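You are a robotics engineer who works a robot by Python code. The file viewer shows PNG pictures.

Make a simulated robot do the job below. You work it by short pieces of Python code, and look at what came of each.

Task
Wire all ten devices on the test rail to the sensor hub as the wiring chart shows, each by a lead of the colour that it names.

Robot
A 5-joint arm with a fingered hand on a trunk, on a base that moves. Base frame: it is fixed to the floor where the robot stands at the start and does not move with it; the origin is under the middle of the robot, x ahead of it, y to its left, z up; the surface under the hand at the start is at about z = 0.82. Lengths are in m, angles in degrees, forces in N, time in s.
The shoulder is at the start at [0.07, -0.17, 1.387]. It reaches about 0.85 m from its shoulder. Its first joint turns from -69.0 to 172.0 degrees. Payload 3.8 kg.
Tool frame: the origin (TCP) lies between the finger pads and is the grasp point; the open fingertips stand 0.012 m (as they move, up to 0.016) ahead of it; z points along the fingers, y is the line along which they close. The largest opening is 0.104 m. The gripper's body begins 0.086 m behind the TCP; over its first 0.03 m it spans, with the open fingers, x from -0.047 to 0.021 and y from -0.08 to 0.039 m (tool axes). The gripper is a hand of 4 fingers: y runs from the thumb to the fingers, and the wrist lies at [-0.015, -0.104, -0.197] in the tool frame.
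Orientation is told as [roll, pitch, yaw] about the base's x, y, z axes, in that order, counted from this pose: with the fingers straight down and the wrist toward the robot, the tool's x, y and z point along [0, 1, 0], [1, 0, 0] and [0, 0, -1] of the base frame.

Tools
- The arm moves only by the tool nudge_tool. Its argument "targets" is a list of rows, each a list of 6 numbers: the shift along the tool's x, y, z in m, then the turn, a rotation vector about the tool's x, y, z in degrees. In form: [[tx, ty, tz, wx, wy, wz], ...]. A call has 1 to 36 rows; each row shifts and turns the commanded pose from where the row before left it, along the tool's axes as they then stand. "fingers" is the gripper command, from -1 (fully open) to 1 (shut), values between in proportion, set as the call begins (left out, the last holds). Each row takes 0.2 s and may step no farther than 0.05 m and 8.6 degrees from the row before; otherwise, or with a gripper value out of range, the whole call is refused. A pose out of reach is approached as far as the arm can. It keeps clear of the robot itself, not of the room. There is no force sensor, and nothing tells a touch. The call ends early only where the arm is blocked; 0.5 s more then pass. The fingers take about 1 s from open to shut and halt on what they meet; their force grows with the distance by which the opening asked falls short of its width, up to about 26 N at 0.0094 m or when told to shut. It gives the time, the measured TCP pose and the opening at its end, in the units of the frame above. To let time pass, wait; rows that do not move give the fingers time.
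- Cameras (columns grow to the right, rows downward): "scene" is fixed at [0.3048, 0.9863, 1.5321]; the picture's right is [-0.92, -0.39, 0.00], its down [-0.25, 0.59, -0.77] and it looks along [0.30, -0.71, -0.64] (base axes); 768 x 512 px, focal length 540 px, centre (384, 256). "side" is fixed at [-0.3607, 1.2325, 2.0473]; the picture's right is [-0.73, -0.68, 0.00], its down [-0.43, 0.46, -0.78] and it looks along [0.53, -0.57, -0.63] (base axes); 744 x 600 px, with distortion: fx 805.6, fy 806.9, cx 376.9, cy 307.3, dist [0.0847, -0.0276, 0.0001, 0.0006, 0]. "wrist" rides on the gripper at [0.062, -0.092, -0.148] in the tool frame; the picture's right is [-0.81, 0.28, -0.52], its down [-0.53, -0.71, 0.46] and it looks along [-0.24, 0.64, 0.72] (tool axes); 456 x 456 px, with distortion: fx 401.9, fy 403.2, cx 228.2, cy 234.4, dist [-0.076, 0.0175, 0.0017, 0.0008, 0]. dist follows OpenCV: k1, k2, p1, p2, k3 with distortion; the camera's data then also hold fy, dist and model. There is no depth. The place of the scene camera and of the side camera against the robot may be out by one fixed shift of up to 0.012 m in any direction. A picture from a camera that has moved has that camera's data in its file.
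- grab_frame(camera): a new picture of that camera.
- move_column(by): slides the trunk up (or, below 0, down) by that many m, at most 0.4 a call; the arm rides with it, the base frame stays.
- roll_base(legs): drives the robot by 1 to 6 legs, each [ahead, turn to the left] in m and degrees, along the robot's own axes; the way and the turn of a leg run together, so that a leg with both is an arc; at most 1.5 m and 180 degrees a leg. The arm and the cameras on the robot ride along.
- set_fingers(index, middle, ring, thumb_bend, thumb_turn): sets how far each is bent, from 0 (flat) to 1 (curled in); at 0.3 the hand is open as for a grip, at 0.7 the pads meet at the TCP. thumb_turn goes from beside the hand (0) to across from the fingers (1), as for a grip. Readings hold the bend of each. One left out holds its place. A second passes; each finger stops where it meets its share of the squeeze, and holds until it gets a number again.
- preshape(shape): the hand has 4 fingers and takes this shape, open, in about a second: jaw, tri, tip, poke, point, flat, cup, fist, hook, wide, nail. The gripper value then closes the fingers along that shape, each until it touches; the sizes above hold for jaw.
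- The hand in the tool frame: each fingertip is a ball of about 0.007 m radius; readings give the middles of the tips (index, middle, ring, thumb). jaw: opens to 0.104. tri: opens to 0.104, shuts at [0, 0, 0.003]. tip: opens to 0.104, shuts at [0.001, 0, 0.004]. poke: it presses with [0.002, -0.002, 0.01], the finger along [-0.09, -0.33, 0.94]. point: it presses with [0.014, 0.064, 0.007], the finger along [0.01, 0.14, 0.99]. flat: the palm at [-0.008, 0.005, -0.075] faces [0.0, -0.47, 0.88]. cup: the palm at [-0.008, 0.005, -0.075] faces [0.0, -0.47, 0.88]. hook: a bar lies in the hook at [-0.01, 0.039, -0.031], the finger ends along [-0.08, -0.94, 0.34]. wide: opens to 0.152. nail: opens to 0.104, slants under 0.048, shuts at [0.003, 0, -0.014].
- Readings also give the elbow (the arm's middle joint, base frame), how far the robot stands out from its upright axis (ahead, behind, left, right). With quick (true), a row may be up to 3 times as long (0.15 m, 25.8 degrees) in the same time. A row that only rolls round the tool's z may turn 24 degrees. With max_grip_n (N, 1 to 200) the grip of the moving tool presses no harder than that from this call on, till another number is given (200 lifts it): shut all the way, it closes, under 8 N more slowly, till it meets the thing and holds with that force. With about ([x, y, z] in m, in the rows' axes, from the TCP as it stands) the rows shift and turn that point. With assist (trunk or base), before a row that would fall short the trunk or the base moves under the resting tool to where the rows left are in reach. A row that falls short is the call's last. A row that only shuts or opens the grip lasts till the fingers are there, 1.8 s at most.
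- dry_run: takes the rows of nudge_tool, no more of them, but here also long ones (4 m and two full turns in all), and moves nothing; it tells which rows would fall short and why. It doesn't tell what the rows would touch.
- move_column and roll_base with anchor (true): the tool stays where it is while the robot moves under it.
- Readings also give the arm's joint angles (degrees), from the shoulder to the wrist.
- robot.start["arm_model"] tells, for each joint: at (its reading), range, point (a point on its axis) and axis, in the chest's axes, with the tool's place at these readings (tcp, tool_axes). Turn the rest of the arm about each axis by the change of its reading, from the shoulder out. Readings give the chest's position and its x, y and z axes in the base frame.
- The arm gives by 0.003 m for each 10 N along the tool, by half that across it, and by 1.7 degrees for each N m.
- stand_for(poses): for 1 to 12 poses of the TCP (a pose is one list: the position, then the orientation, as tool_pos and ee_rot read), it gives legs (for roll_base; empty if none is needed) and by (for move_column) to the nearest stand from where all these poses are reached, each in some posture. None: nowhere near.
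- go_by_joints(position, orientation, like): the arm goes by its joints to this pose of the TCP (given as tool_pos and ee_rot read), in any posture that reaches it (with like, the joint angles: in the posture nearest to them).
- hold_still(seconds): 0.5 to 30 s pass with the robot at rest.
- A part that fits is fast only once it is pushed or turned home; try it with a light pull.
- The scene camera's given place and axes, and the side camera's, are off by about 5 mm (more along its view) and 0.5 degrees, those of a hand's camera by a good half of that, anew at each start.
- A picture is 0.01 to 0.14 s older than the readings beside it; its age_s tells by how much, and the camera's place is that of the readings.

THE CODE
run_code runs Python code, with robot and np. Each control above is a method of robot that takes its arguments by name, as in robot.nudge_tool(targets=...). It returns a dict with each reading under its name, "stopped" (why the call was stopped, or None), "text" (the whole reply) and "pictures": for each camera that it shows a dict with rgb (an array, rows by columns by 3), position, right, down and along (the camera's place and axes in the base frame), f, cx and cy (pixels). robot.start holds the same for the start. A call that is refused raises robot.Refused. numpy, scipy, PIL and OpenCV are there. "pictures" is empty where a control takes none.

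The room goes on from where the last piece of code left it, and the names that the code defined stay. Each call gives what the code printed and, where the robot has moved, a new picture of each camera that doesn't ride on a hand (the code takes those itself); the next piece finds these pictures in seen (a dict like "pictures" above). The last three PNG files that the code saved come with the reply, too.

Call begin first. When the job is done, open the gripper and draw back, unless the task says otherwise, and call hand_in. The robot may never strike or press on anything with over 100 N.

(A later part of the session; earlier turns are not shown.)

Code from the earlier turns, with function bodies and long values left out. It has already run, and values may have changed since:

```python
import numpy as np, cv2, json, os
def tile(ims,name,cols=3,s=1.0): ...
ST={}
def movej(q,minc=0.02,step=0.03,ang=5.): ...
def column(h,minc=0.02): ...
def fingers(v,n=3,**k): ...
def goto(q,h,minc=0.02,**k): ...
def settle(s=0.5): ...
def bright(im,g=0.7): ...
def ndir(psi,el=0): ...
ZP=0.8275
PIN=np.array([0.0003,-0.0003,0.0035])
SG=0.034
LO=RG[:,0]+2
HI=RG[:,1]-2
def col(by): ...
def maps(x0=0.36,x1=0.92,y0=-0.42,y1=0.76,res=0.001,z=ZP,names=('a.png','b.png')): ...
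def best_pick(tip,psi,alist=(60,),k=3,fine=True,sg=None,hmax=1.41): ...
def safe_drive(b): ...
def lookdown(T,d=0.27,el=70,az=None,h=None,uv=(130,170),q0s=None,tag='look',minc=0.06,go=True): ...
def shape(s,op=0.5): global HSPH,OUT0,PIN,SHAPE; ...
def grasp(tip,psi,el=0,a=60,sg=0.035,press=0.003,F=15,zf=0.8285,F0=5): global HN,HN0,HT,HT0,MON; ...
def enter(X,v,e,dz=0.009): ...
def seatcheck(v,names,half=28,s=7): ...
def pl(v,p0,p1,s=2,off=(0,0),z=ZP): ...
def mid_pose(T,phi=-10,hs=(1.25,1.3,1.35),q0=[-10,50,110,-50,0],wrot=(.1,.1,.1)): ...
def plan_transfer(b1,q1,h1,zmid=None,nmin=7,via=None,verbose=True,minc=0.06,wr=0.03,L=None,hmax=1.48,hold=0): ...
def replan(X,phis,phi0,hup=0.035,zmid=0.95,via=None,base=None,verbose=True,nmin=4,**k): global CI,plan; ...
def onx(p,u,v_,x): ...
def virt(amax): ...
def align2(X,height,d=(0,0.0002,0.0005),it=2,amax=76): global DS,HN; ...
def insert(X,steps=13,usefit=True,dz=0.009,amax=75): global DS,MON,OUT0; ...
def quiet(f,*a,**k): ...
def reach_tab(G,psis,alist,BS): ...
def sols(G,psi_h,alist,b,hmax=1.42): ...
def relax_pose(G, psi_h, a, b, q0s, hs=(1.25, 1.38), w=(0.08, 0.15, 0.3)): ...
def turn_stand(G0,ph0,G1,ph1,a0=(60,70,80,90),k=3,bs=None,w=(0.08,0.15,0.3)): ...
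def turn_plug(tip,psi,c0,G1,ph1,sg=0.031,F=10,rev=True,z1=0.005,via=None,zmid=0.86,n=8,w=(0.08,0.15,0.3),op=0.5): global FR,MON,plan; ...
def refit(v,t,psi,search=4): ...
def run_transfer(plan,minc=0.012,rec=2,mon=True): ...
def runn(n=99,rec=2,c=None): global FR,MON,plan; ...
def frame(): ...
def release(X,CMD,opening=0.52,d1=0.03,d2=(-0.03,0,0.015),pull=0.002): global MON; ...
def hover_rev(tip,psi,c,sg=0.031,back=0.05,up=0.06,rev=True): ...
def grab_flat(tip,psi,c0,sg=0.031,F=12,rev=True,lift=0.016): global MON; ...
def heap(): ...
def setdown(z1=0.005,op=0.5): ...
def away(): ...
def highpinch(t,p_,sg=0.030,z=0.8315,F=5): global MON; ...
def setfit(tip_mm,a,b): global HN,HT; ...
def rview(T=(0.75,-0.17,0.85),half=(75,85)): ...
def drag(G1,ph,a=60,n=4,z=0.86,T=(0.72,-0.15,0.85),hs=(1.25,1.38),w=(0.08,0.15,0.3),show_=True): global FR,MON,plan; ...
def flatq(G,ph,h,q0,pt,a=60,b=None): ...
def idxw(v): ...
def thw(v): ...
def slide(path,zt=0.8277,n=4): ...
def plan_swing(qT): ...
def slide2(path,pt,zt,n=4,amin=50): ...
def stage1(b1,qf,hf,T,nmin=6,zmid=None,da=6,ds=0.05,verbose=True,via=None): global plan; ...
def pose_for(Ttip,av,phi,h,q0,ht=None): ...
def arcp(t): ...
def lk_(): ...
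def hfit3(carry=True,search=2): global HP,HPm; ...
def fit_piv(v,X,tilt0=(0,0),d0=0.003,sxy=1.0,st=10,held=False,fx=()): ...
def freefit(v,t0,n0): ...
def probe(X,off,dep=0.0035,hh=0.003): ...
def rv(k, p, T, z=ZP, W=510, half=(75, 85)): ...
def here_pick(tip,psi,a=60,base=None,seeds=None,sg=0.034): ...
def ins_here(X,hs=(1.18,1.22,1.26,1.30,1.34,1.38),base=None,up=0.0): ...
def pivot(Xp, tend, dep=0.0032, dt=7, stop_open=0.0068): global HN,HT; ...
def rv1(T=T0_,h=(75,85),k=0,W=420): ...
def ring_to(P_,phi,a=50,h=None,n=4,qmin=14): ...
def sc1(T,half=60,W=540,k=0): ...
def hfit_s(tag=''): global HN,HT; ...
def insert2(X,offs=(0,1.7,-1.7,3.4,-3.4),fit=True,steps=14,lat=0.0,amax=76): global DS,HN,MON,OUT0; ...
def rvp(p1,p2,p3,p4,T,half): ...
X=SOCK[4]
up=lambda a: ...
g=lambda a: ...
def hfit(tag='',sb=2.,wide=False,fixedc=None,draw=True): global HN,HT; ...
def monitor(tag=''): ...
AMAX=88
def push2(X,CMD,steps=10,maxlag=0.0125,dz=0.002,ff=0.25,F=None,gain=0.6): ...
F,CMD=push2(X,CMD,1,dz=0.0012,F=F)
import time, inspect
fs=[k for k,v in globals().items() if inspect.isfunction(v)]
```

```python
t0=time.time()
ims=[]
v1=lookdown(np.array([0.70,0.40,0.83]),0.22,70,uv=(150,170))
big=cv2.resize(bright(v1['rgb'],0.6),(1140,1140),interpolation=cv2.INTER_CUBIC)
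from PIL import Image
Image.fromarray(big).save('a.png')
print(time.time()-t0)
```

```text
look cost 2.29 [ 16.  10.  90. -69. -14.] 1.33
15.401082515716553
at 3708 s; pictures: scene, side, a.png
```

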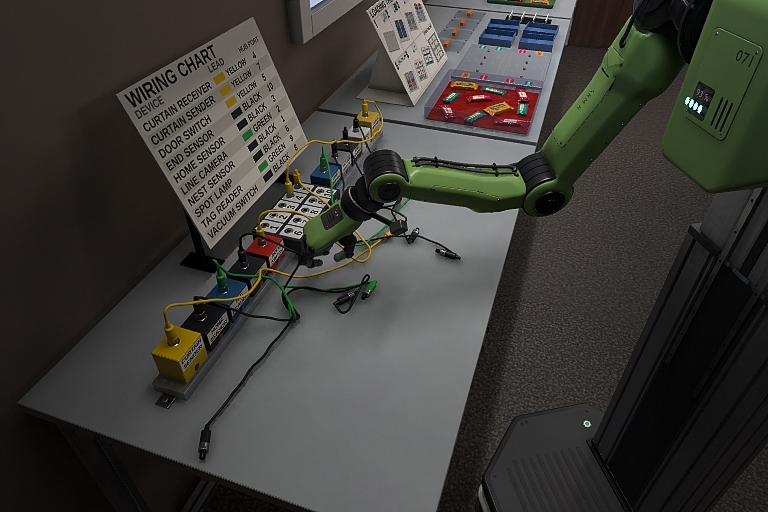

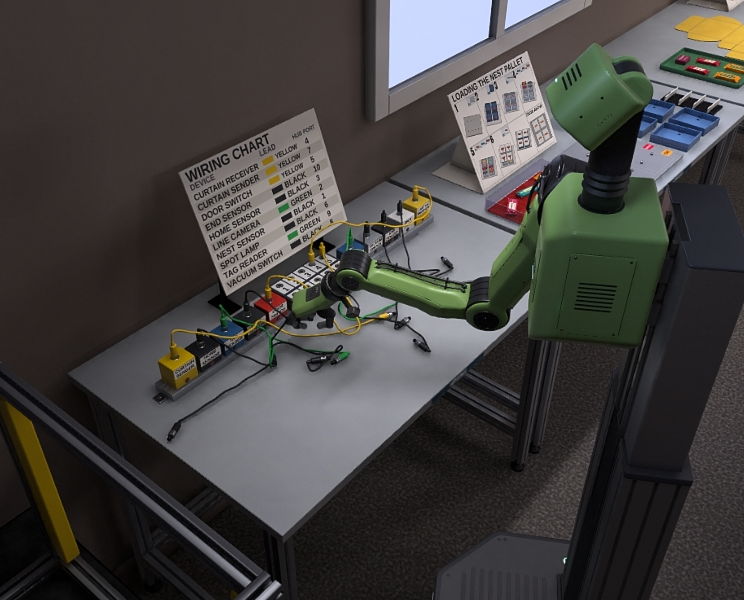

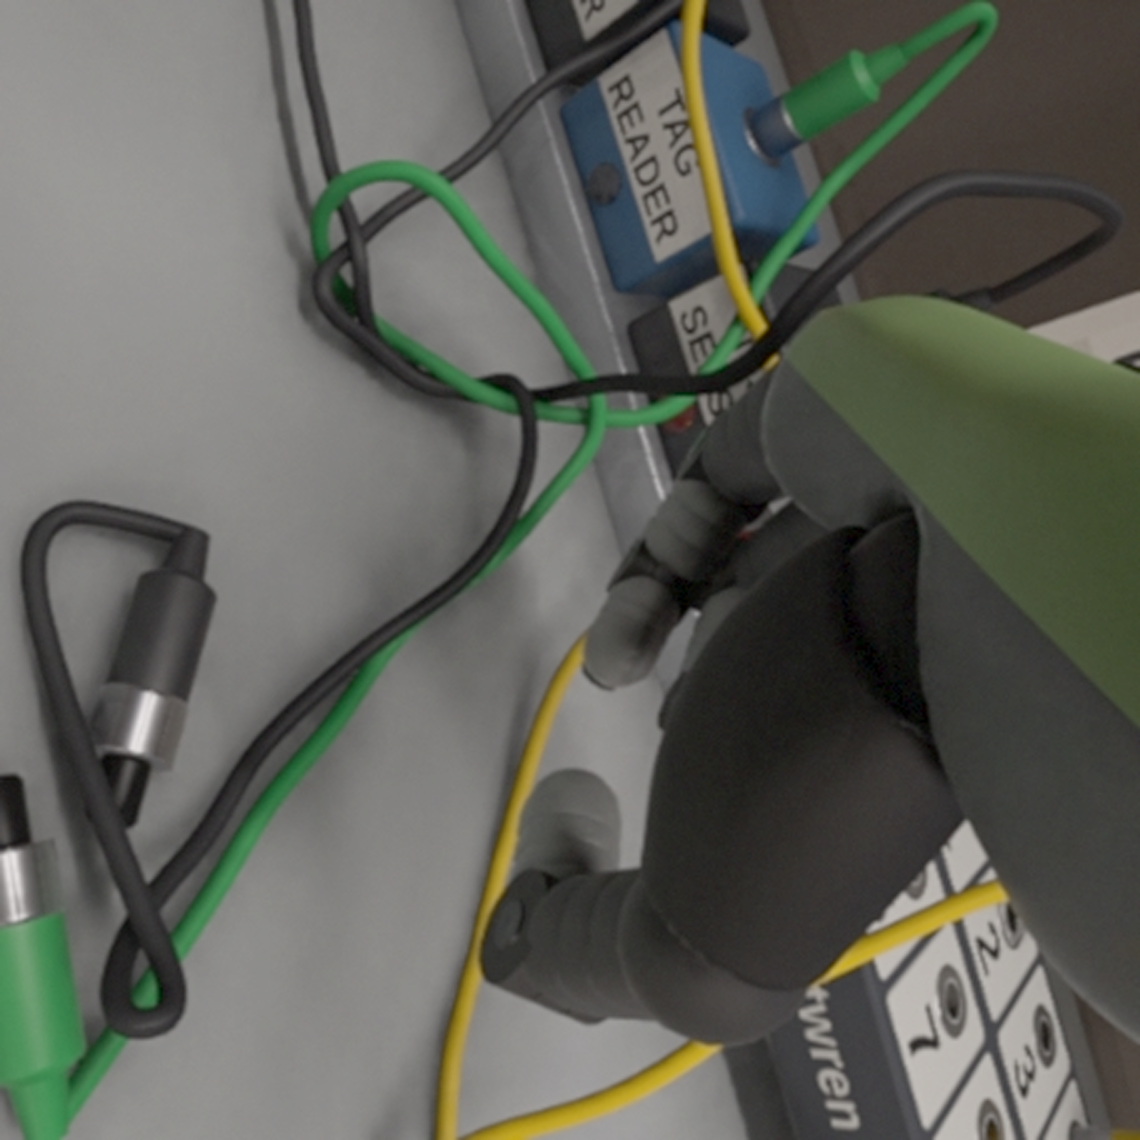

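```python
def crop(v,x0,y0,x1,y1,s,g=0.55):
    return cv2.resize(bright(v['rgb'],g)[y0:y1,x0:x1],None,fx=s,fy=s,interpolation=cv2.INTER_CUBIC)
Image.fromarray(crop(v1,110,40,300,200,6)).save('a.png')
v2=lookdown(np.array([0.72,0.42,0.84]),0.19,45,uv=(130,150))
Image.fromarray(crop(v2,0,0,330,330,3.5)).save('b.png')
```

```text
look cost 8.77 [ 15.  11.  88. -59.  -5.] 1.33
at 3710 s; pictures: scene, side, a.png, b.png
```

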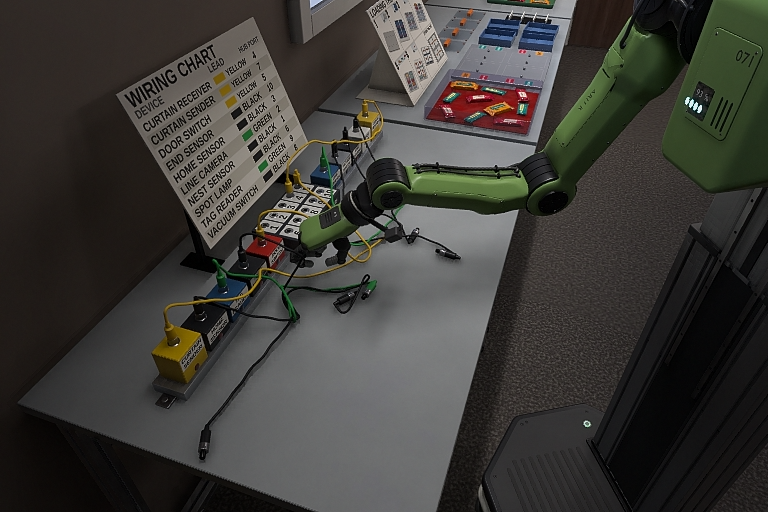

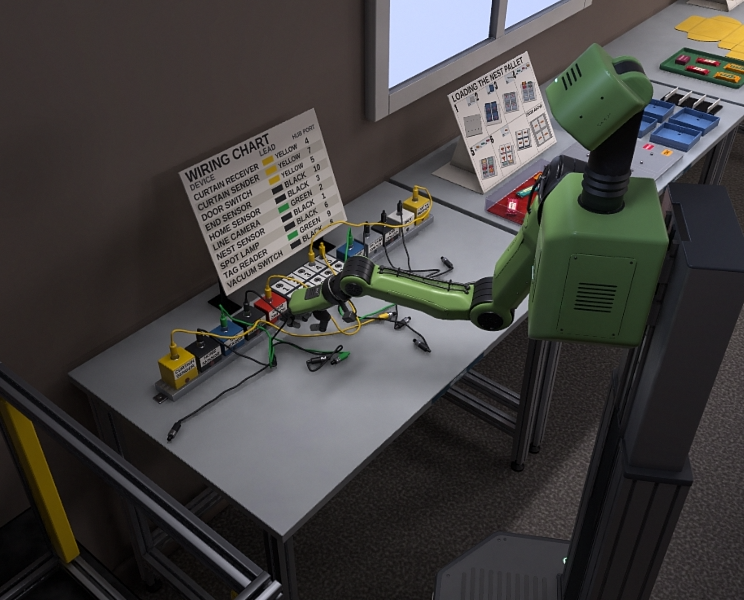

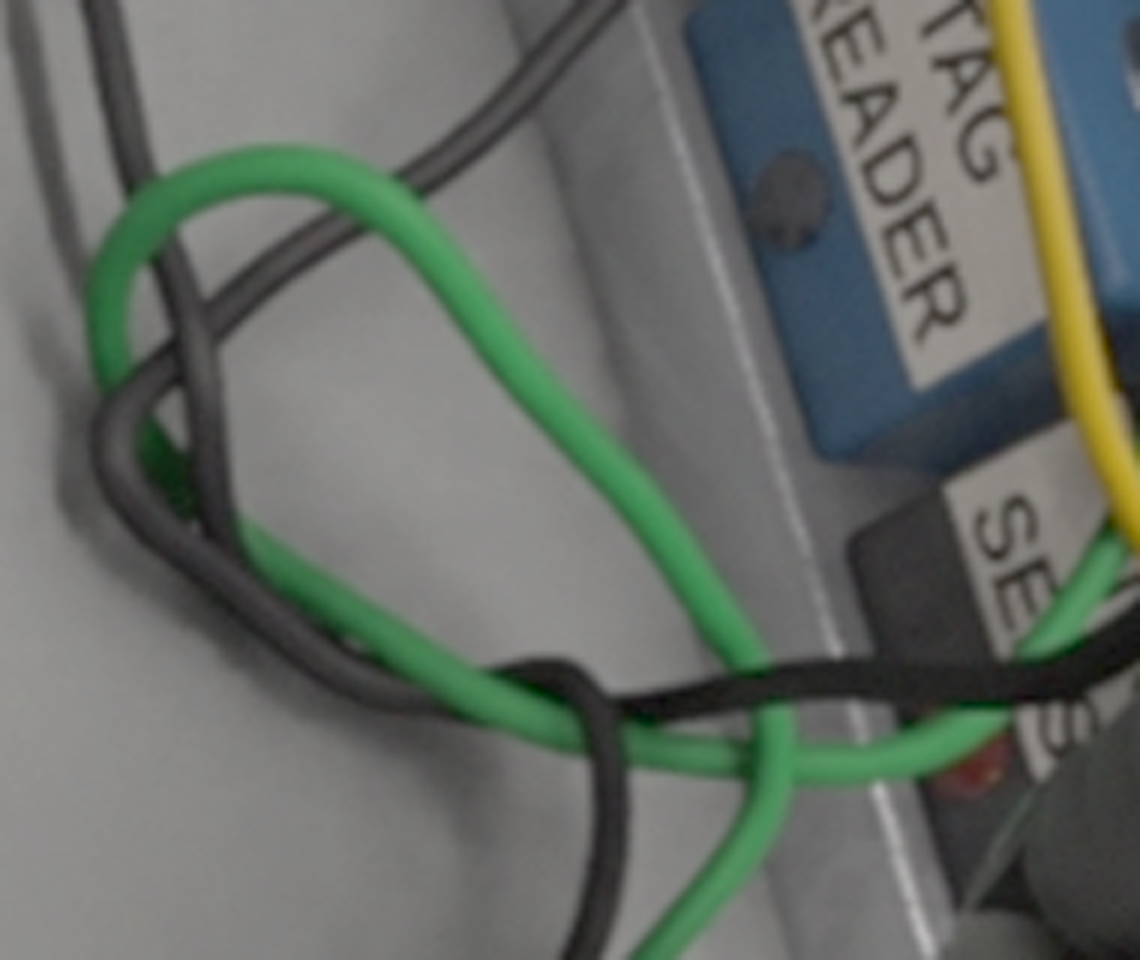

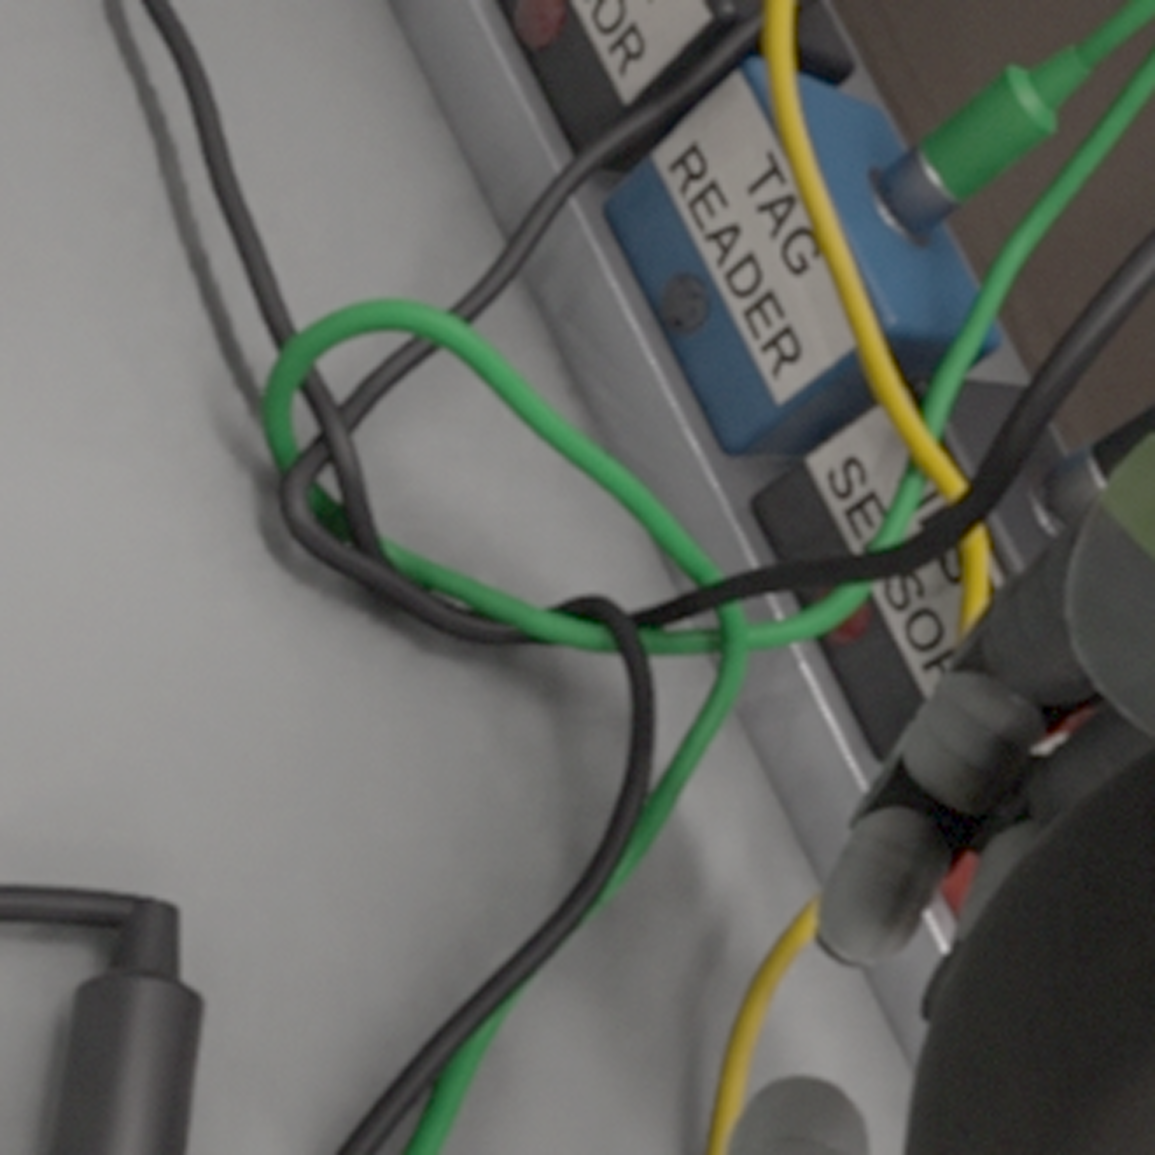

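```python
tip,psi=pl(v1,(118,822),(192,535),2.5);print(tip,psi)
tg,pg=pl(v1,(5,778),(40,1135),2.5);print('G1',tg,pg)
t0=time.time()
G0=tip-0.030*ndir(psi);G0[2]=0.8285
ts=turn_stand(G0,psi-180,np.array([0.545,0.42,0.8285]),-55,a0=(70,80,90),k=5)
print(time.time()-t0, ST['base'])
print(PIN,SG,AMAX)
```

```text
[0.6368 0.321  0.8275] 243.14198637144656
G1 [0.6209 0.332  0.8275] 84.0489657853343
-5.02 [-0.0871  0.0843 74.9662] 90 1.28 [ 27.  42.  47. -75.  82.] -> 1.21 [  54.   31.   28. -109.  166.] er [13. -9. 28.] 0.0009
-5.07 [-0.0871  0.0843 64.9662] 70 1.22 [ 22.  38.  71. -74.  90.] -> 1.19 [  60.   22.   28. -109.  166.] er [13. 17. 27.] 0.0007
-5.21 [-0.0051  0.1416 64.9662] 80 1.27 [  7.  37.  87. -86.  93.] -> 1.31 [  47.   18.   28. -109.  166.] er [ 1.  6. 29.] 0.0007
-5.25 [-0.0871  0.0843 74.9662] 80 1.33 [ 21.  40.  44. -60.  92.] -> 1.21 [  54.   31.   28. -109.  166.] er [11.  1. 29.] 0.0008
-5.44 [-0.0051  0.1416 64.9662] 90 1.21 [  15.   38.   88. -102.   82.] -> 1.31 [  47.   18.   28. -109.  166.] er [ 3. -4. 29.] 0.0007
2.263780355453491 [ 0.0768  0.1989 34.9662]
[ 0.003  -0.0003 -0.0143] 0.034 88
at 3710 s; pictures: none, as the robot has not moved
```

```python
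for ph1 in (-25,-5,150,170,190):
    print('ph1',ph1);ts=turn_stand(G0,psi-180,np.array([0.56,0.43,0.8285]),ph1,a0=(60,70,80,90),k=2)
for p_ in (150,170,180,335,350,10):
    print('pick',p_);cs=best_pick(np.array([0.56,0.43,ZP])+0.03*ndir(p_),p_,k=2)
```

```text
ph1 -25
0.50 [-0.0051  0.1416 64.9662] 80 1.27 [  7.  37.  87. -86.  93.] -> 1.3 [  45.   18.   35. -109.  166.] er [7. 4. 0.] 0.0000
0.46 [-0.0051  0.1416 74.9662] 80 1.39 [ -1.  38.  66. -65. 106.] -> 1.31 [  43.   26.   28. -109.  166.] er [-1. -0.  3.] 0.0001
ph1 -5
0.64 [ 0.0768  0.1989 74.9662] 80 1.38 [-21.  40.  91. -74. 119.] -> 1.4 [  13.   20.   63. -109.  163.] er [1. 0. 0.] 0.0000
0.60 [ 0.0768  0.1989 74.9662] 90 1.4 [-13.  36.  82. -79. 107.] -> 1.43 [  25.   19.   36. -101.  156.] er [-5. -1.  0.] 0.0000
ph1 150
0.65 [ 0.0768  0.1989 64.9662] 70 1.27 [-18.  44. 112. -84. 116.] -> 1.18 [-47.  98. 116. -14. 114.] er [-2.  0. -0.] 0.0000
0.65 [ 0.0768  0.1989 64.9662] 60 1.22 [-26.  53. 120. -80. 133.] -> 1.18 [-45.  94. 111.  -1. 117.] er [-1.  0. -0.] 0.0000
ph1 170
0.58 [ 0.0768  0.1989 64.9662] 70 1.27 [-18.  44. 112. -84. 116.] -> 1.17 [-48. 104. 107.   8. 105.] er [-1.  0. -0.] 0.0000
0.58 [ 0.0768  0.1989 64.9662] 80 1.29 [-11.  39. 106. -91. 104.] -> 1.18 [-49. 105. 113.  -6. 100.] er [-2.  0. -0.] 0.0000
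ph1 190
0.51 [ 0.0768  0.1989 74.9662] 80 1.38 [-21.  40.  91. -74. 119.] -> 1.25 [-56.  96.  99.  14.  81.] er [-0.  0. -0.] 0.0000
0.51 [ 0.0768  0.1989 74.9662] 90 1.4 [-13.  36.  82. -79. 107.] -> 1.26 [-55.  92. 105.   0.  72.] er [-0.  0. -0.] 0.0000
pick 150
{'tot': np.float64(0.812), 'score': np.float64(0.912), 'base': array([ 0.08,  0.2 , 60.  ]), 'h': np.float64(1.132), 'q': array([-42.389, 104.797, 114.096,   0.296, 125.338]), 'sl': np.float64(10.088), 'a': np.int64(60)}
{'tot': np.float64(0.802), 'score': np.float64(0.987), 'base': array([ 0.036,  0.17 , 74.966]), 'h': np.float64(1.233), 'q': array([-46.267,  83.304,  93.368,   9.973, 113.984]), 'sl': np.float64(-26.864), 'a': np.int64(60)}
pick 170
{'tot': np.float64(0.804), 'score': np.float64(0.924), 'base': array([ 0.077,  0.199, 64.966]), 'h': np.float64(1.15), 'q': array([-46.126, 104.006, 101.024,  22.921, 112.44 ]), 'sl': np.float64(10.399), 'a': np.int64(60)}
{'tot': np.float64(0.741), 'score': np.float64(0.911), 'base': array([ 0.04,  0.15, 70.  ]), 'h': np.float64(1.131), 'q': array([-44.365, 104.499,  91.312,  29.627, 117.256]), 'sl': np.float64(9.184), 'a': np.int64(60)}
pick 180
{'tot': np.float64(0.788), 'score': np.float64(0.908), 'base': array([ 0.077,  0.199, 64.966]), 'h': np.float64(1.128), 'q': array([-45.897, 108.913,  97.182,  33.485, 109.557]), 'sl': np.float64(7.212), 'a': np.int64(60)}
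{'tot': np.float64(0.66), 'score': np.float64(0.793), 'base': array([ 0.12,  0.25, 60.  ]), 'h': np.float64(1.15), 'q': array([-48.741, 108.347, 107.093,  25.86 , 103.9  ]), 'sl': np.float64(8.529), 'a': np.int64(60)}
pick 335
{'tot': np.float64(-0.197), 'score': np.float64(0.266), 'base': array([ 0.12,  0.1 , 90.  ]), 'h': np.float64(1.389), 'q': array([  27.881,   21.21 ,   33.627, -106.336, -162.484]), 'sl': np.float64(1.688), 'a': np.int64(60)}
{'tot': np.float64(-0.413), 'score': np.float64(0.466), 'base': array([-0.2,  0.4, 70. ]), 'h': np.float64(1.257), 'q': array([ 27.526,  47.177,  34.223, -96.146, 159.574]), 'sl': np.float64(3.011), 'a': np.int64(60)}
pick 350
{'tot': np.float64(0.042), 'score': np.float64(0.727), 'base': array([-0.2 ,  0.25, 80.  ]), 'h': np.float64(1.213), 'q': array([  27.465,   49.915,   41.617, -100.172,  153.76 ]), 'sl': np.float64(1.98), 'a': np.int64(60)}
{'tot': np.float64(-0.02), 'score': np.float64(0.787), 'base': array([-0.2 ,  0.35, 70.  ]), 'h': np.float64(1.24), 'q': array([ 20.165,  46.716,  52.387, -99.264, 152.692]), 'sl': np.float64(1.808), 'a': np.int64(60)}
pick 10
{'tot': np.float64(0.589), 'score': np.float64(0.954), 'base': array([-0.128,  0.056, 94.966]), 'h': np.float64(1.232), 'q': array([ 24.754,  49.   ,  42.555, -95.913, 152.191]), 'sl': np.float64(2.211), 'a': np.int64(60)}
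{'tot': np.float64(0.479), 'score': np.float64(0.926), 'base': array([-0.16,  0.1 , 90.  ]), 'h': np.float64(1.216), 'q': array([ 23.871,  49.798,  47.059, -96.406, 148.552]), 'sl': np.float64(1.885), 'a': np.int64(60)}
at 3710 s; pictures: none, as the robot has not moved
```

```python
print(LO,HI)
for G1,ph1 in (([0.60,0.52],215),([0.60,0.52],235),([0.58,0.48],225)):
    print('ph1',ph1,G1);ts=turn_stand(G0,psi-180,np.r_[G1,0.8285],ph1,a0=(70,80,90),k=3)
for p_ in (35,50):
    print('pick',p_);cs=best_pick(np.array([0.60,0.52,ZP])+0.03*ndir(p_),p_,k=3)
```

```text
[ -64.    3.   16. -113. -170.] [168. 145. 142. 113. 170.]
ph1 215 [0.6, 0.52]
0.20 [ 0.0768  0.1989 74.9662] 70 1.33 [-31.  48. 103. -73. 134.] -> 1.15 [-60. 128.  78.  45.  92.] er [13.  7. -1.] 0.0002
-0.80 [-0.0051  0.1416 64.9662] 80 1.27 [  7.  37.  87. -86.  93.] -> 1.15 [ 65.  18.  28. -98. -72.] er [45.  7. -0.] 0.0001
-0.90 [ 0.0768  0.1989 64.9662] 80 1.29 [-11.  39. 106. -91. 104.] -> 1.36 [ 43.  12.  28. -79. -64.] er [48.  5. -0.] 0.0001
ph1 235 [0.6, 0.52]
-0.74 [-0.0051  0.1416 64.9662] 80 1.27 [  7.  37.  87. -86.  93.] -> 1.15 [  65.   17.   28. -100.  -90.] er [44.  2.  0.] 0.0001
-0.84 [ 0.0768  0.1989 64.9662] 80 1.29 [-11.  39. 106. -91. 104.] -> 1.37 [ 42.  12.  28. -79. -82.] er [46.  0.  0.] 0.0001
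-0.95 [ 0.0768  0.1989 64.9662] 70 1.27 [-18.  44. 112. -84. 116.] -> 1.31 [ 48.  13.  28. -93. -78.] er [47.  0.  1.] 0.0001
ph1 225 [0.58, 0.48]
-0.85 [-0.0051  0.1416 64.9662] 80 1.27 [  7.  37.  87. -86.  93.] -> 1.24 [ 56.  17.  28. -95. -78.] er [48. -1.  0.] 0.0001
-0.90 [ 0.0768  0.1989 64.9662] 80 1.29 [-11.  39. 106. -91. 104.] -> 1.43 [ 36.  12.  28. -72. -72.] er [48.  3.  0.] 0.0001
-0.92 [-0.0051  0.1416 64.9662] 70 1.27 [  1.  39.  90. -76. 103.] -> 1.15 [  64.   19.   28. -108.  -75.] er [47.  1.  1.] 0.0000
pick 35
{'tot': np.float64(0.693), 'score': np.float64(0.983), 'base': array([-0.005,  0.142, 94.966]), 'h': np.float64(1.313), 'q': array([  0.582,  43.223,  69.923, -89.093, 152.33 ]), 'sl': np.float64(2.303), 'a': np.int64(60)}
{'tot': np.float64(0.685), 'score': np.float64(1.0), 'base': array([-0.046,  0.113, 94.966]), 'h': np.float64(1.284), 'q': array([  9.126,  45.671,  60.381, -85.659, 145.87 ]), 'sl': np.float64(2.227), 'a': np.int64(60)}
{'tot': np.float64(0.663), 'score': np.float64(1.0), 'base': array([ -0.04,   0.1 , 100.  ]), 'h': np.float64(1.328), 'q': array([  9.393,  44.786,  47.542, -76.537, 149.586]), 'sl': np.float64(2.785), 'a': np.int64(60)}
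pick 50
{'tot': np.float64(0.714), 'score': np.float64(1.0), 'base': array([ 0.  ,  0.15, 90.  ]), 'h': np.float64(1.278), 'q': array([ -5.672,  45.869,  85.83 , -86.54 , 142.348]), 'sl': np.float64(2.4), 'a': np.int64(60)}
{'tot': np.float64(0.713), 'score': np.float64(0.996), 'base': array([ 0. ,  0.1, 90. ]), 'h': np.float64(1.216), 'q': array([  4.766,  46.439,  86.586, -94.54 , 134.803]), 'sl': np.float64(1.942), 'a': np.int64(60)}
{'tot': np.float64(0.71), 'score': np.float64(1.0), 'base': array([-0.005,  0.142, 94.966]), 'h': np.float64(1.327), 'q': array([ -7.837,  45.135,  74.575, -77.288, 147.349]), 'sl': np.float64(2.468), 'a': np.int64(60)}
at 3710 s; pictures: none, as the robot has not moved
```

```python
ts=turn_stand(G0,psi-180,np.array([0.54,0.44,0.8285]),-8,a0=(70,80,90),k=3)
c0=ts[0][1]
goto([-50,90,110,-30,30],1.46,0.03)
safe_drive(c0['base'])
v,tip,psi=hover_rev(tip,psi,c0,sg=0.030)
print(ST['r']['opening'])
```

```text
0.62 [ 0.0768  0.1989 74.9662] 80 1.38 [-21.  40.  91. -74. 119.] -> 1.41 [  15.   18.   60. -109.  166.] er [1. 1. 0.] 0.0000
0.58 [ 0.0768  0.1989 74.9662] 90 1.4 [-13.  36.  82. -79. 107.] -> 1.43 [  27.   17.   34. -102.  160.] er [-5. -2.  0.] 0.0000
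0.58 [-0.0051  0.1416 74.9662] 80 1.39 [ -1.  38.  66. -65. 106.] -> 1.34 [  30.   24.   48. -109.  159.] er [ 4.  1. -0.] 0.0000
plug [0.6359 0.3206 0.8275] 241.6105515835432 0.21131323876797434
0.0214
at 3729 s; pictures: scene, side, a.png
```

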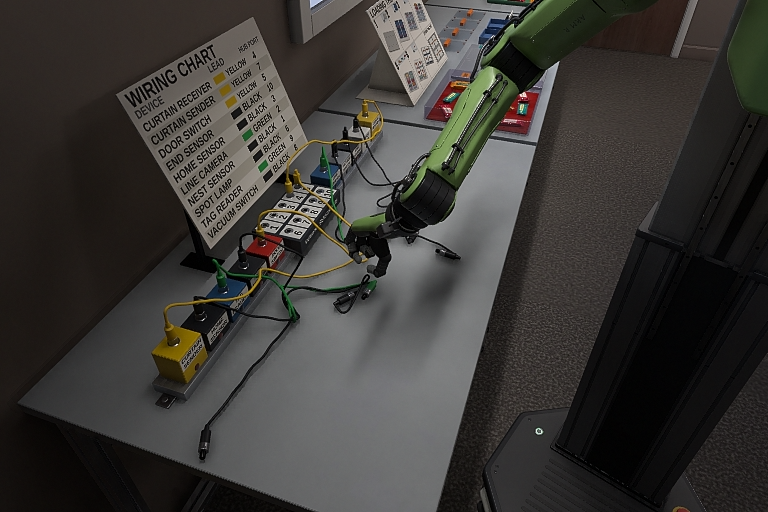

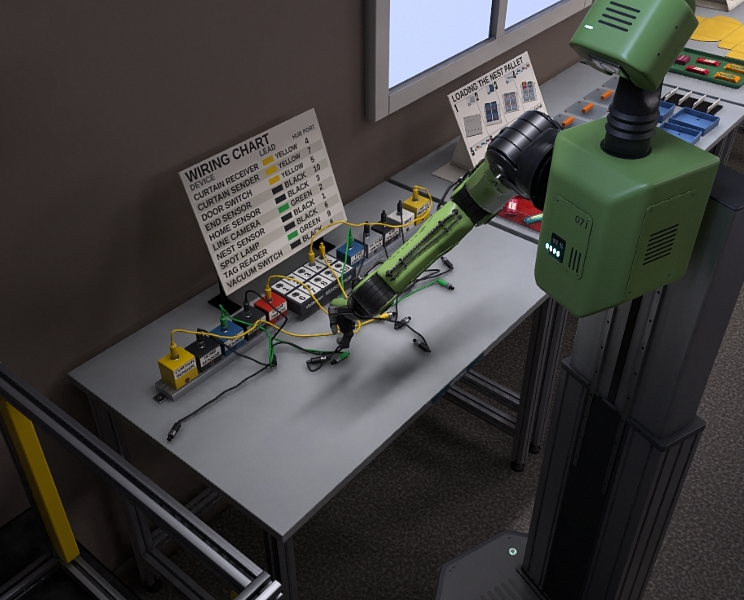

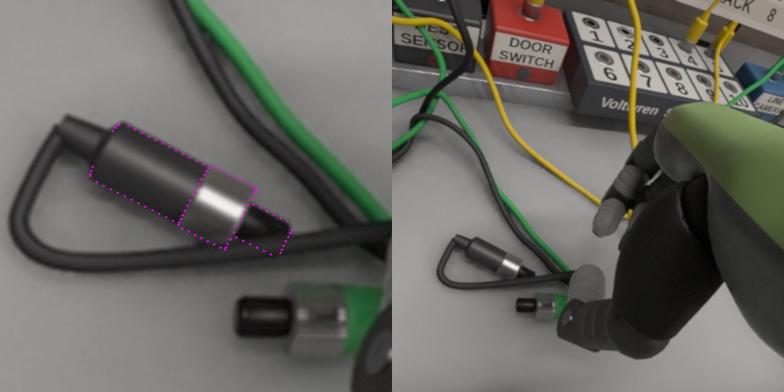

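```python
def over_plug(tip,psi,c0,sg=0.034,rev=True,up=0.03):
    ph=psi+(180 if rev else 0);G=np.array(tip)-sg*ndir(psi);G[2]=0.8285
    s_=relax_pose(G,ph,c0['a'],ST['base'],[c0['q']],hs=(c0['h'],),w=(1,0.03,0.3));print('start',np.round(s_['q']),round(s_['h'],3),np.round(s_['er'],1));assert abs(s_['er'][0])<2 and s_['ep']<0.001
    if ST['h']<s_['h']+up+0.01: column(min(s_['h']+up+0.02,1.485))
    movej(s_['q'],-0.01);col(s_['h']+up-ST['h']);settle();return c0['a']+s_['er'][1]
a_=over_plug(tip,psi,c0,0.035)
v=highpinch(tip,psi,sg=0.035,z=0.831)
```

```text
start [-20.  40.  91. -75. 119.] 1.376 [-0.  -0.1  0. ]
tips z [np.float64(0.83), np.float64(0.8324)] err [ 0.9  0.  -3.7]
open 0.0092
open 0.0089
at 3740 s; pictures: scene, side, b.png
```

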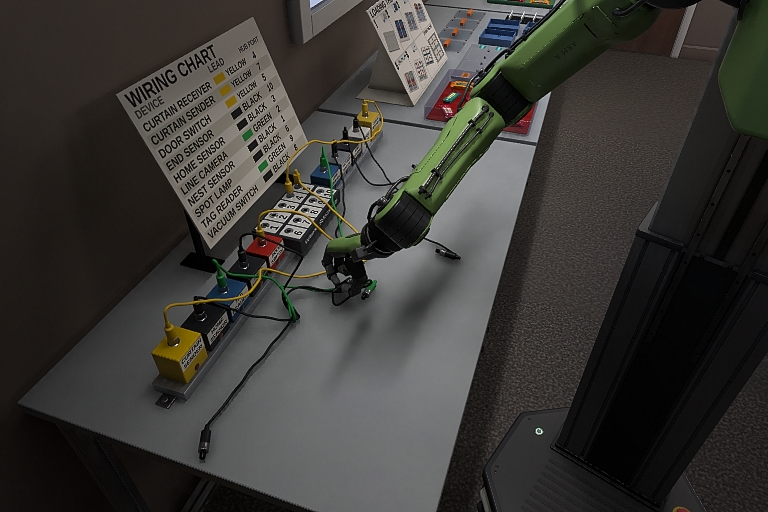

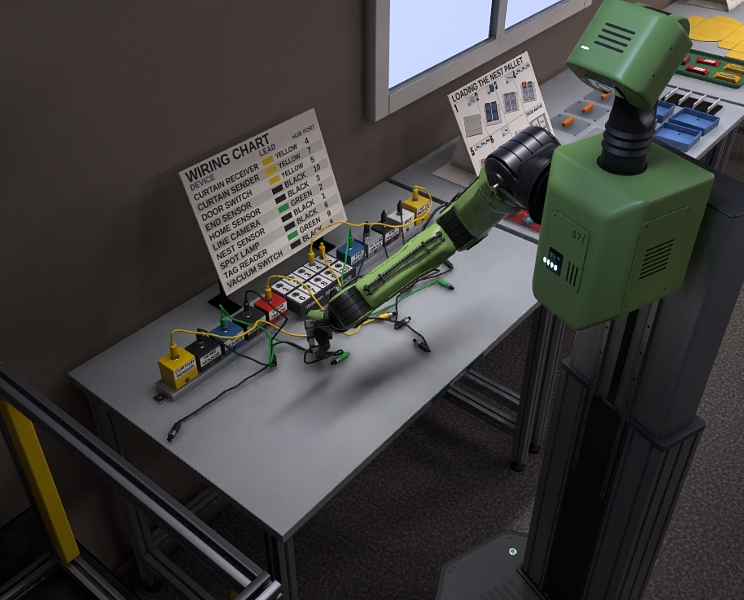

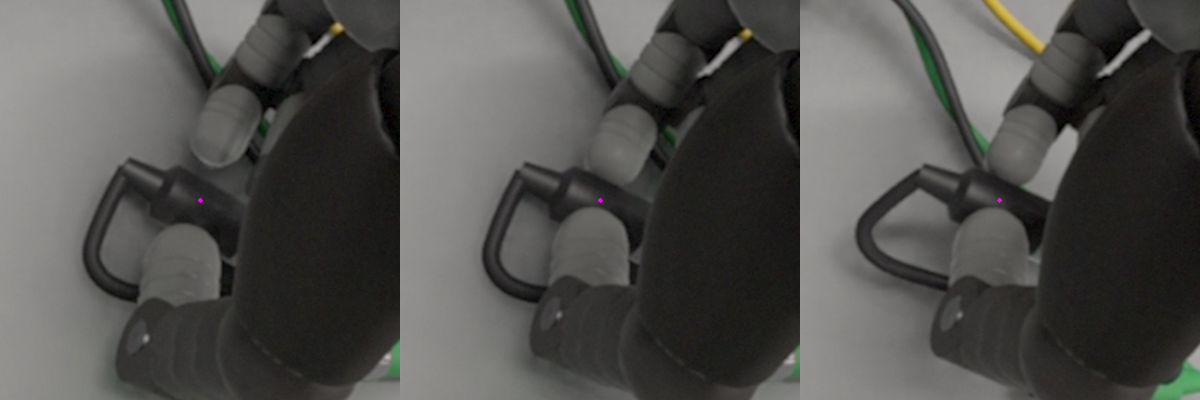

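```python
fingers(1.0,2,max_grip_n=12)
v=drag([0.53,0.44],-8,a=80,n=6,z=0.865,T=(0.64,0.40,0.84),hs=(1.4,))
```

```text
[  15.   17.   60. -109.  166.] 1.412 [0. 2. 0.] 0.0
open 0.0064 [0.533 0.441 0.863]
at 3753 s; pictures: scene, side, b.png
```

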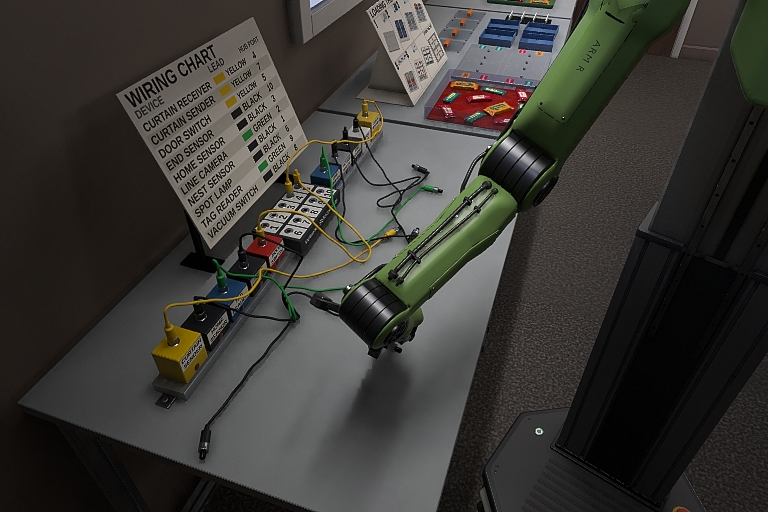

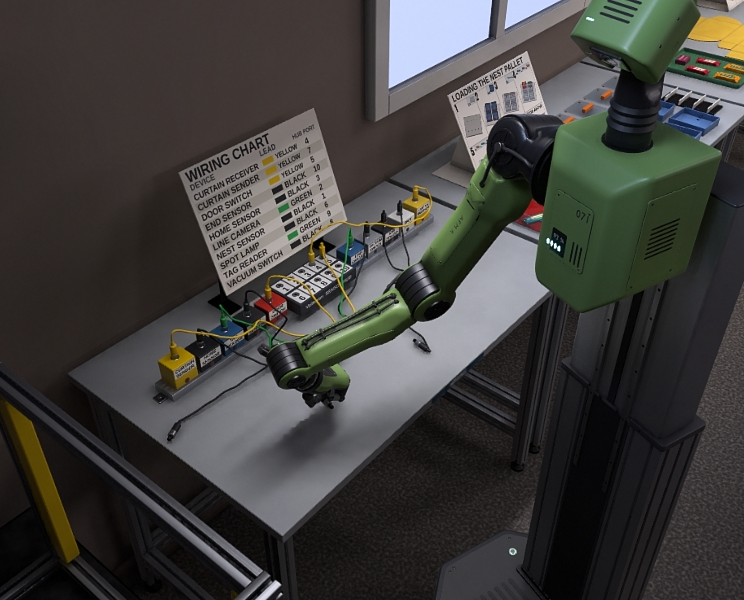

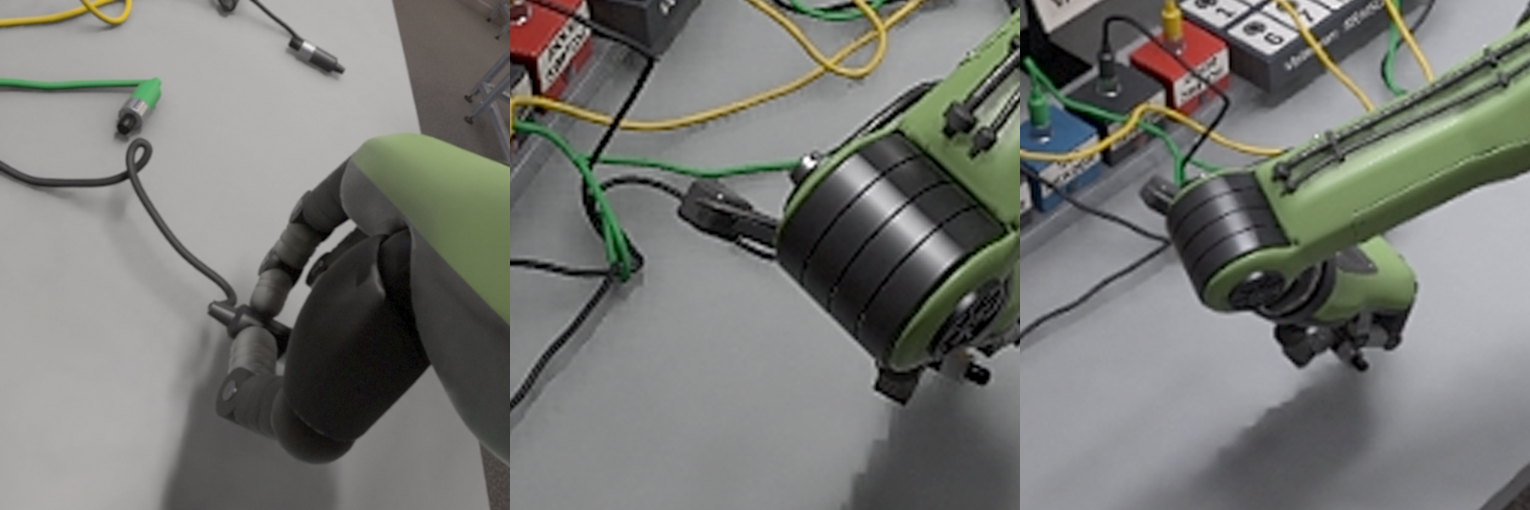

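```python
v=drag([0.49,0.50],-8,a=80,n=4,z=0.87,T=(0.66,0.42,0.84),hs=(1.4,))
```

```text
[  21.   12.   54. -109.  166.] 1.407 [3. 7. 1.] 0.0001
open 0.0069 [0.489 0.5   0.869]
at 3761 s; pictures: scene, side, b.png
```

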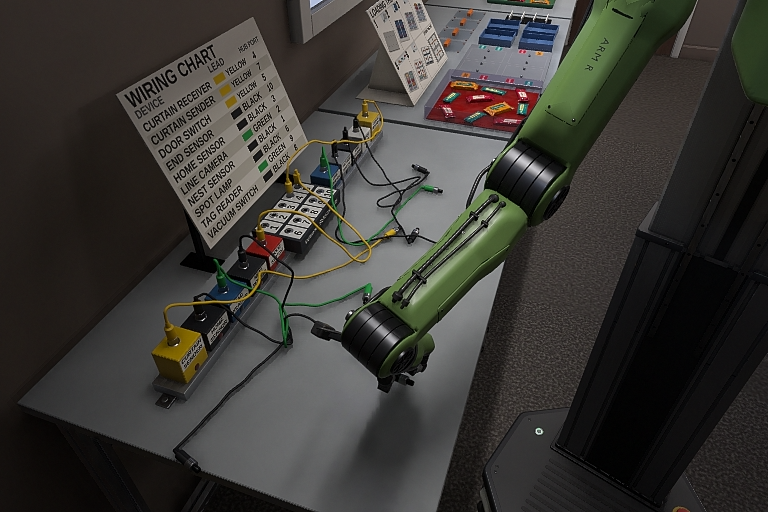

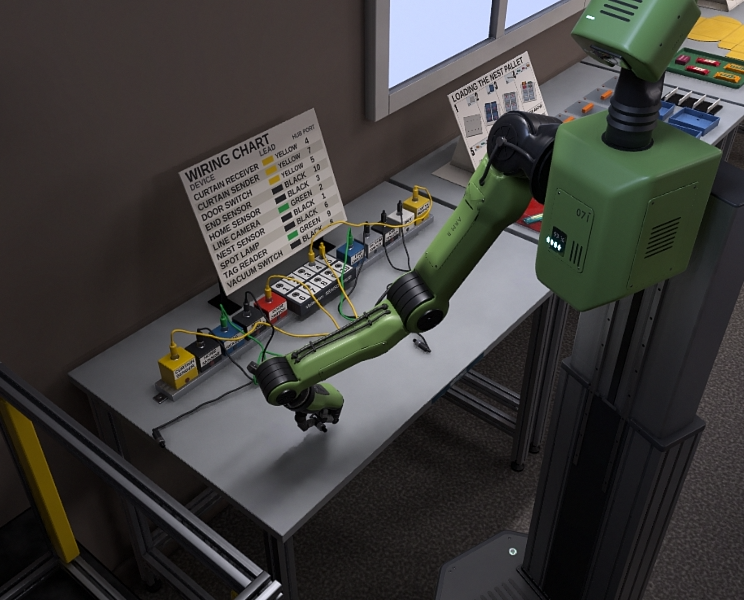

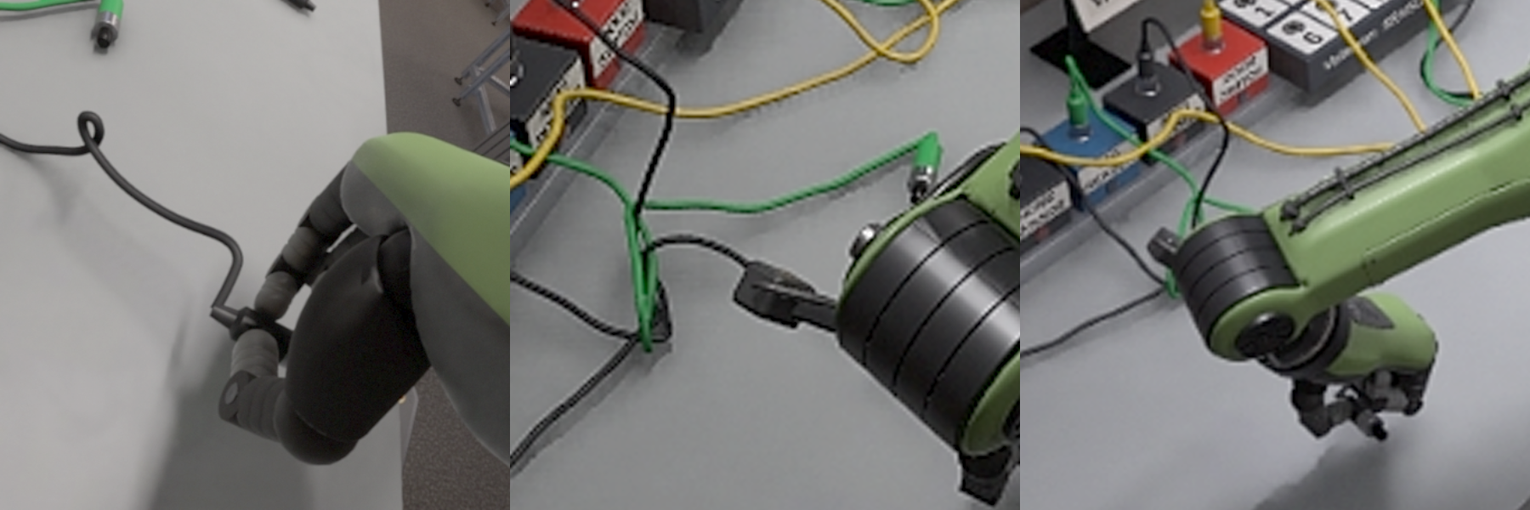

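```python
tile(rview((0.68,0.70,0.83),(60,70)),'a.png',2,0.9)
```

```text
at 3761 s; pictures: a.png
```

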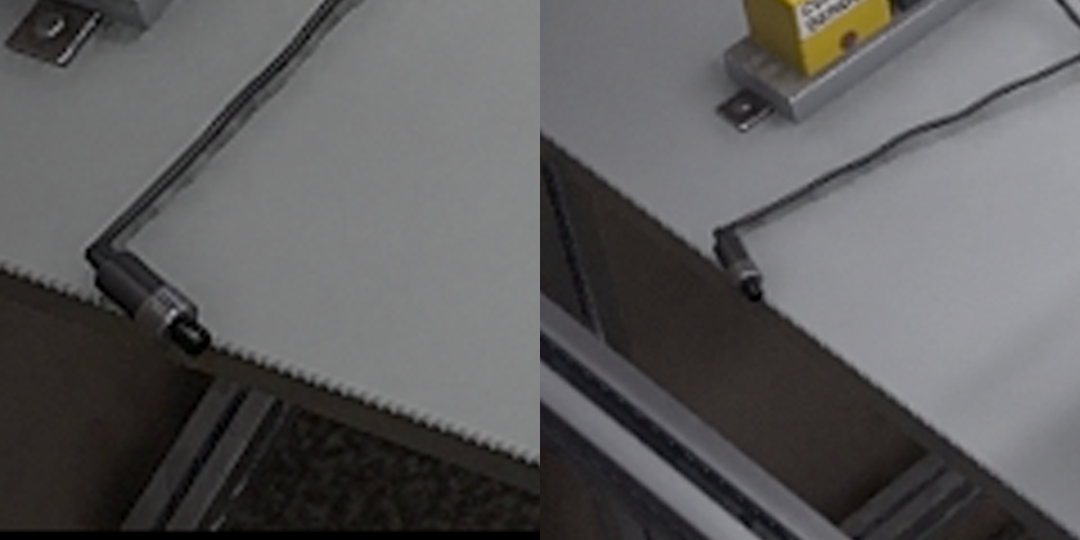

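```python
v=drag([0.485,0.38],-5,a=80,n=4,z=0.87,T=(0.70,0.45,0.84),hs=(1.4,),show_=False)
v=drag([0.49,0.27],5,a=80,n=4,z=0.87,T=(0.70,0.45,0.84),hs=(1.4,))
```

```text
[  -0.   16.   77. -109.  166.] 1.43 [2. 2. 2.] 0.0002
open 0.0069 [0.485 0.382 0.868]
[ -19.   20.   91. -105.  164.] 1.43 [-1. -0. -0.] 0.0
open 0.0073 [0.491 0.272 0.87 ]
at 3773 s; pictures: scene, side, b.png
```

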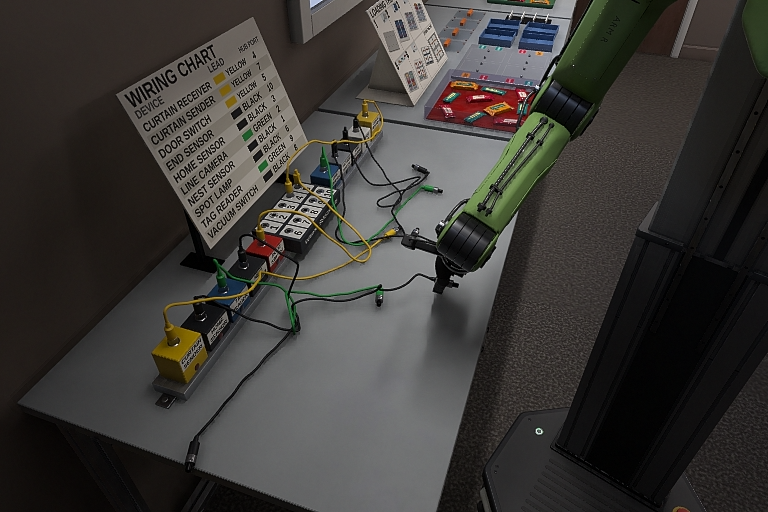

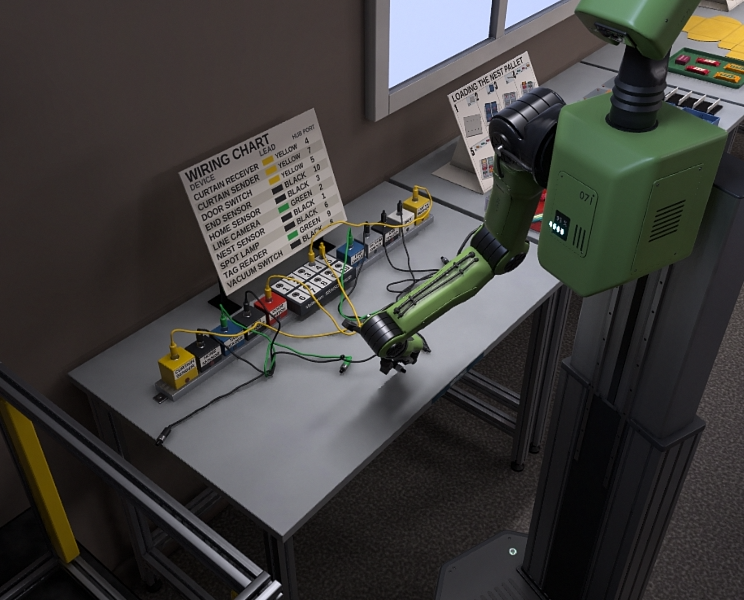

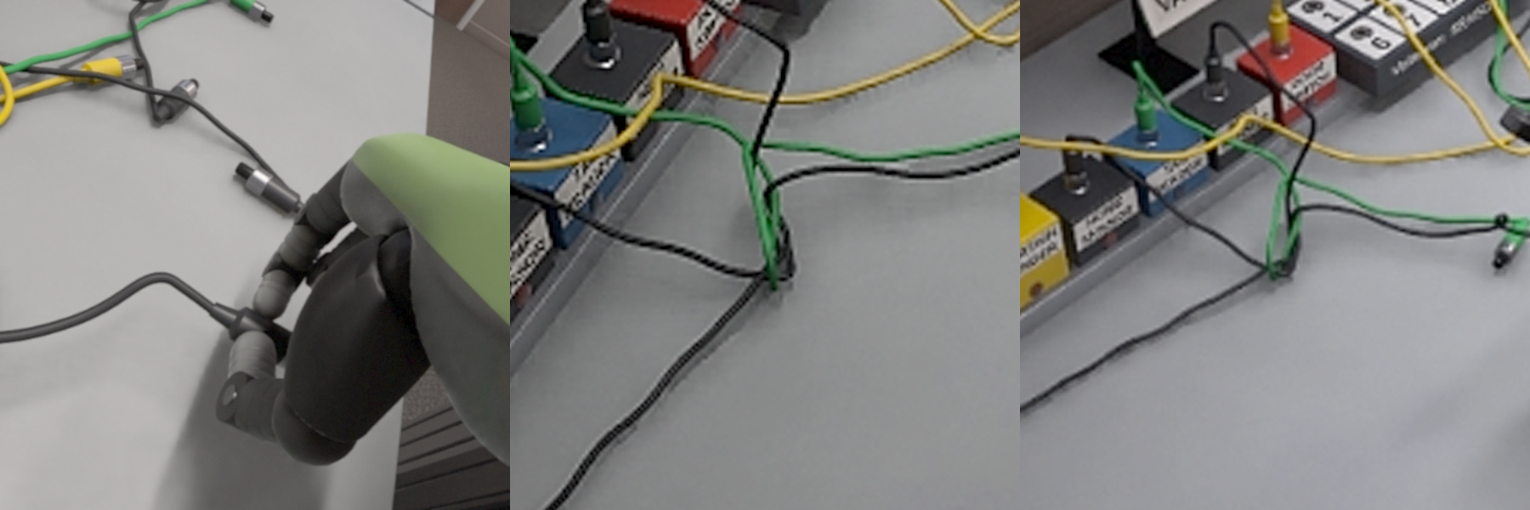

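```python
tile(rview((0.61,0.34,0.835),(35,38)),'a.png',2,0.95)
```

```text
at 3773 s; pictures: a.png
```

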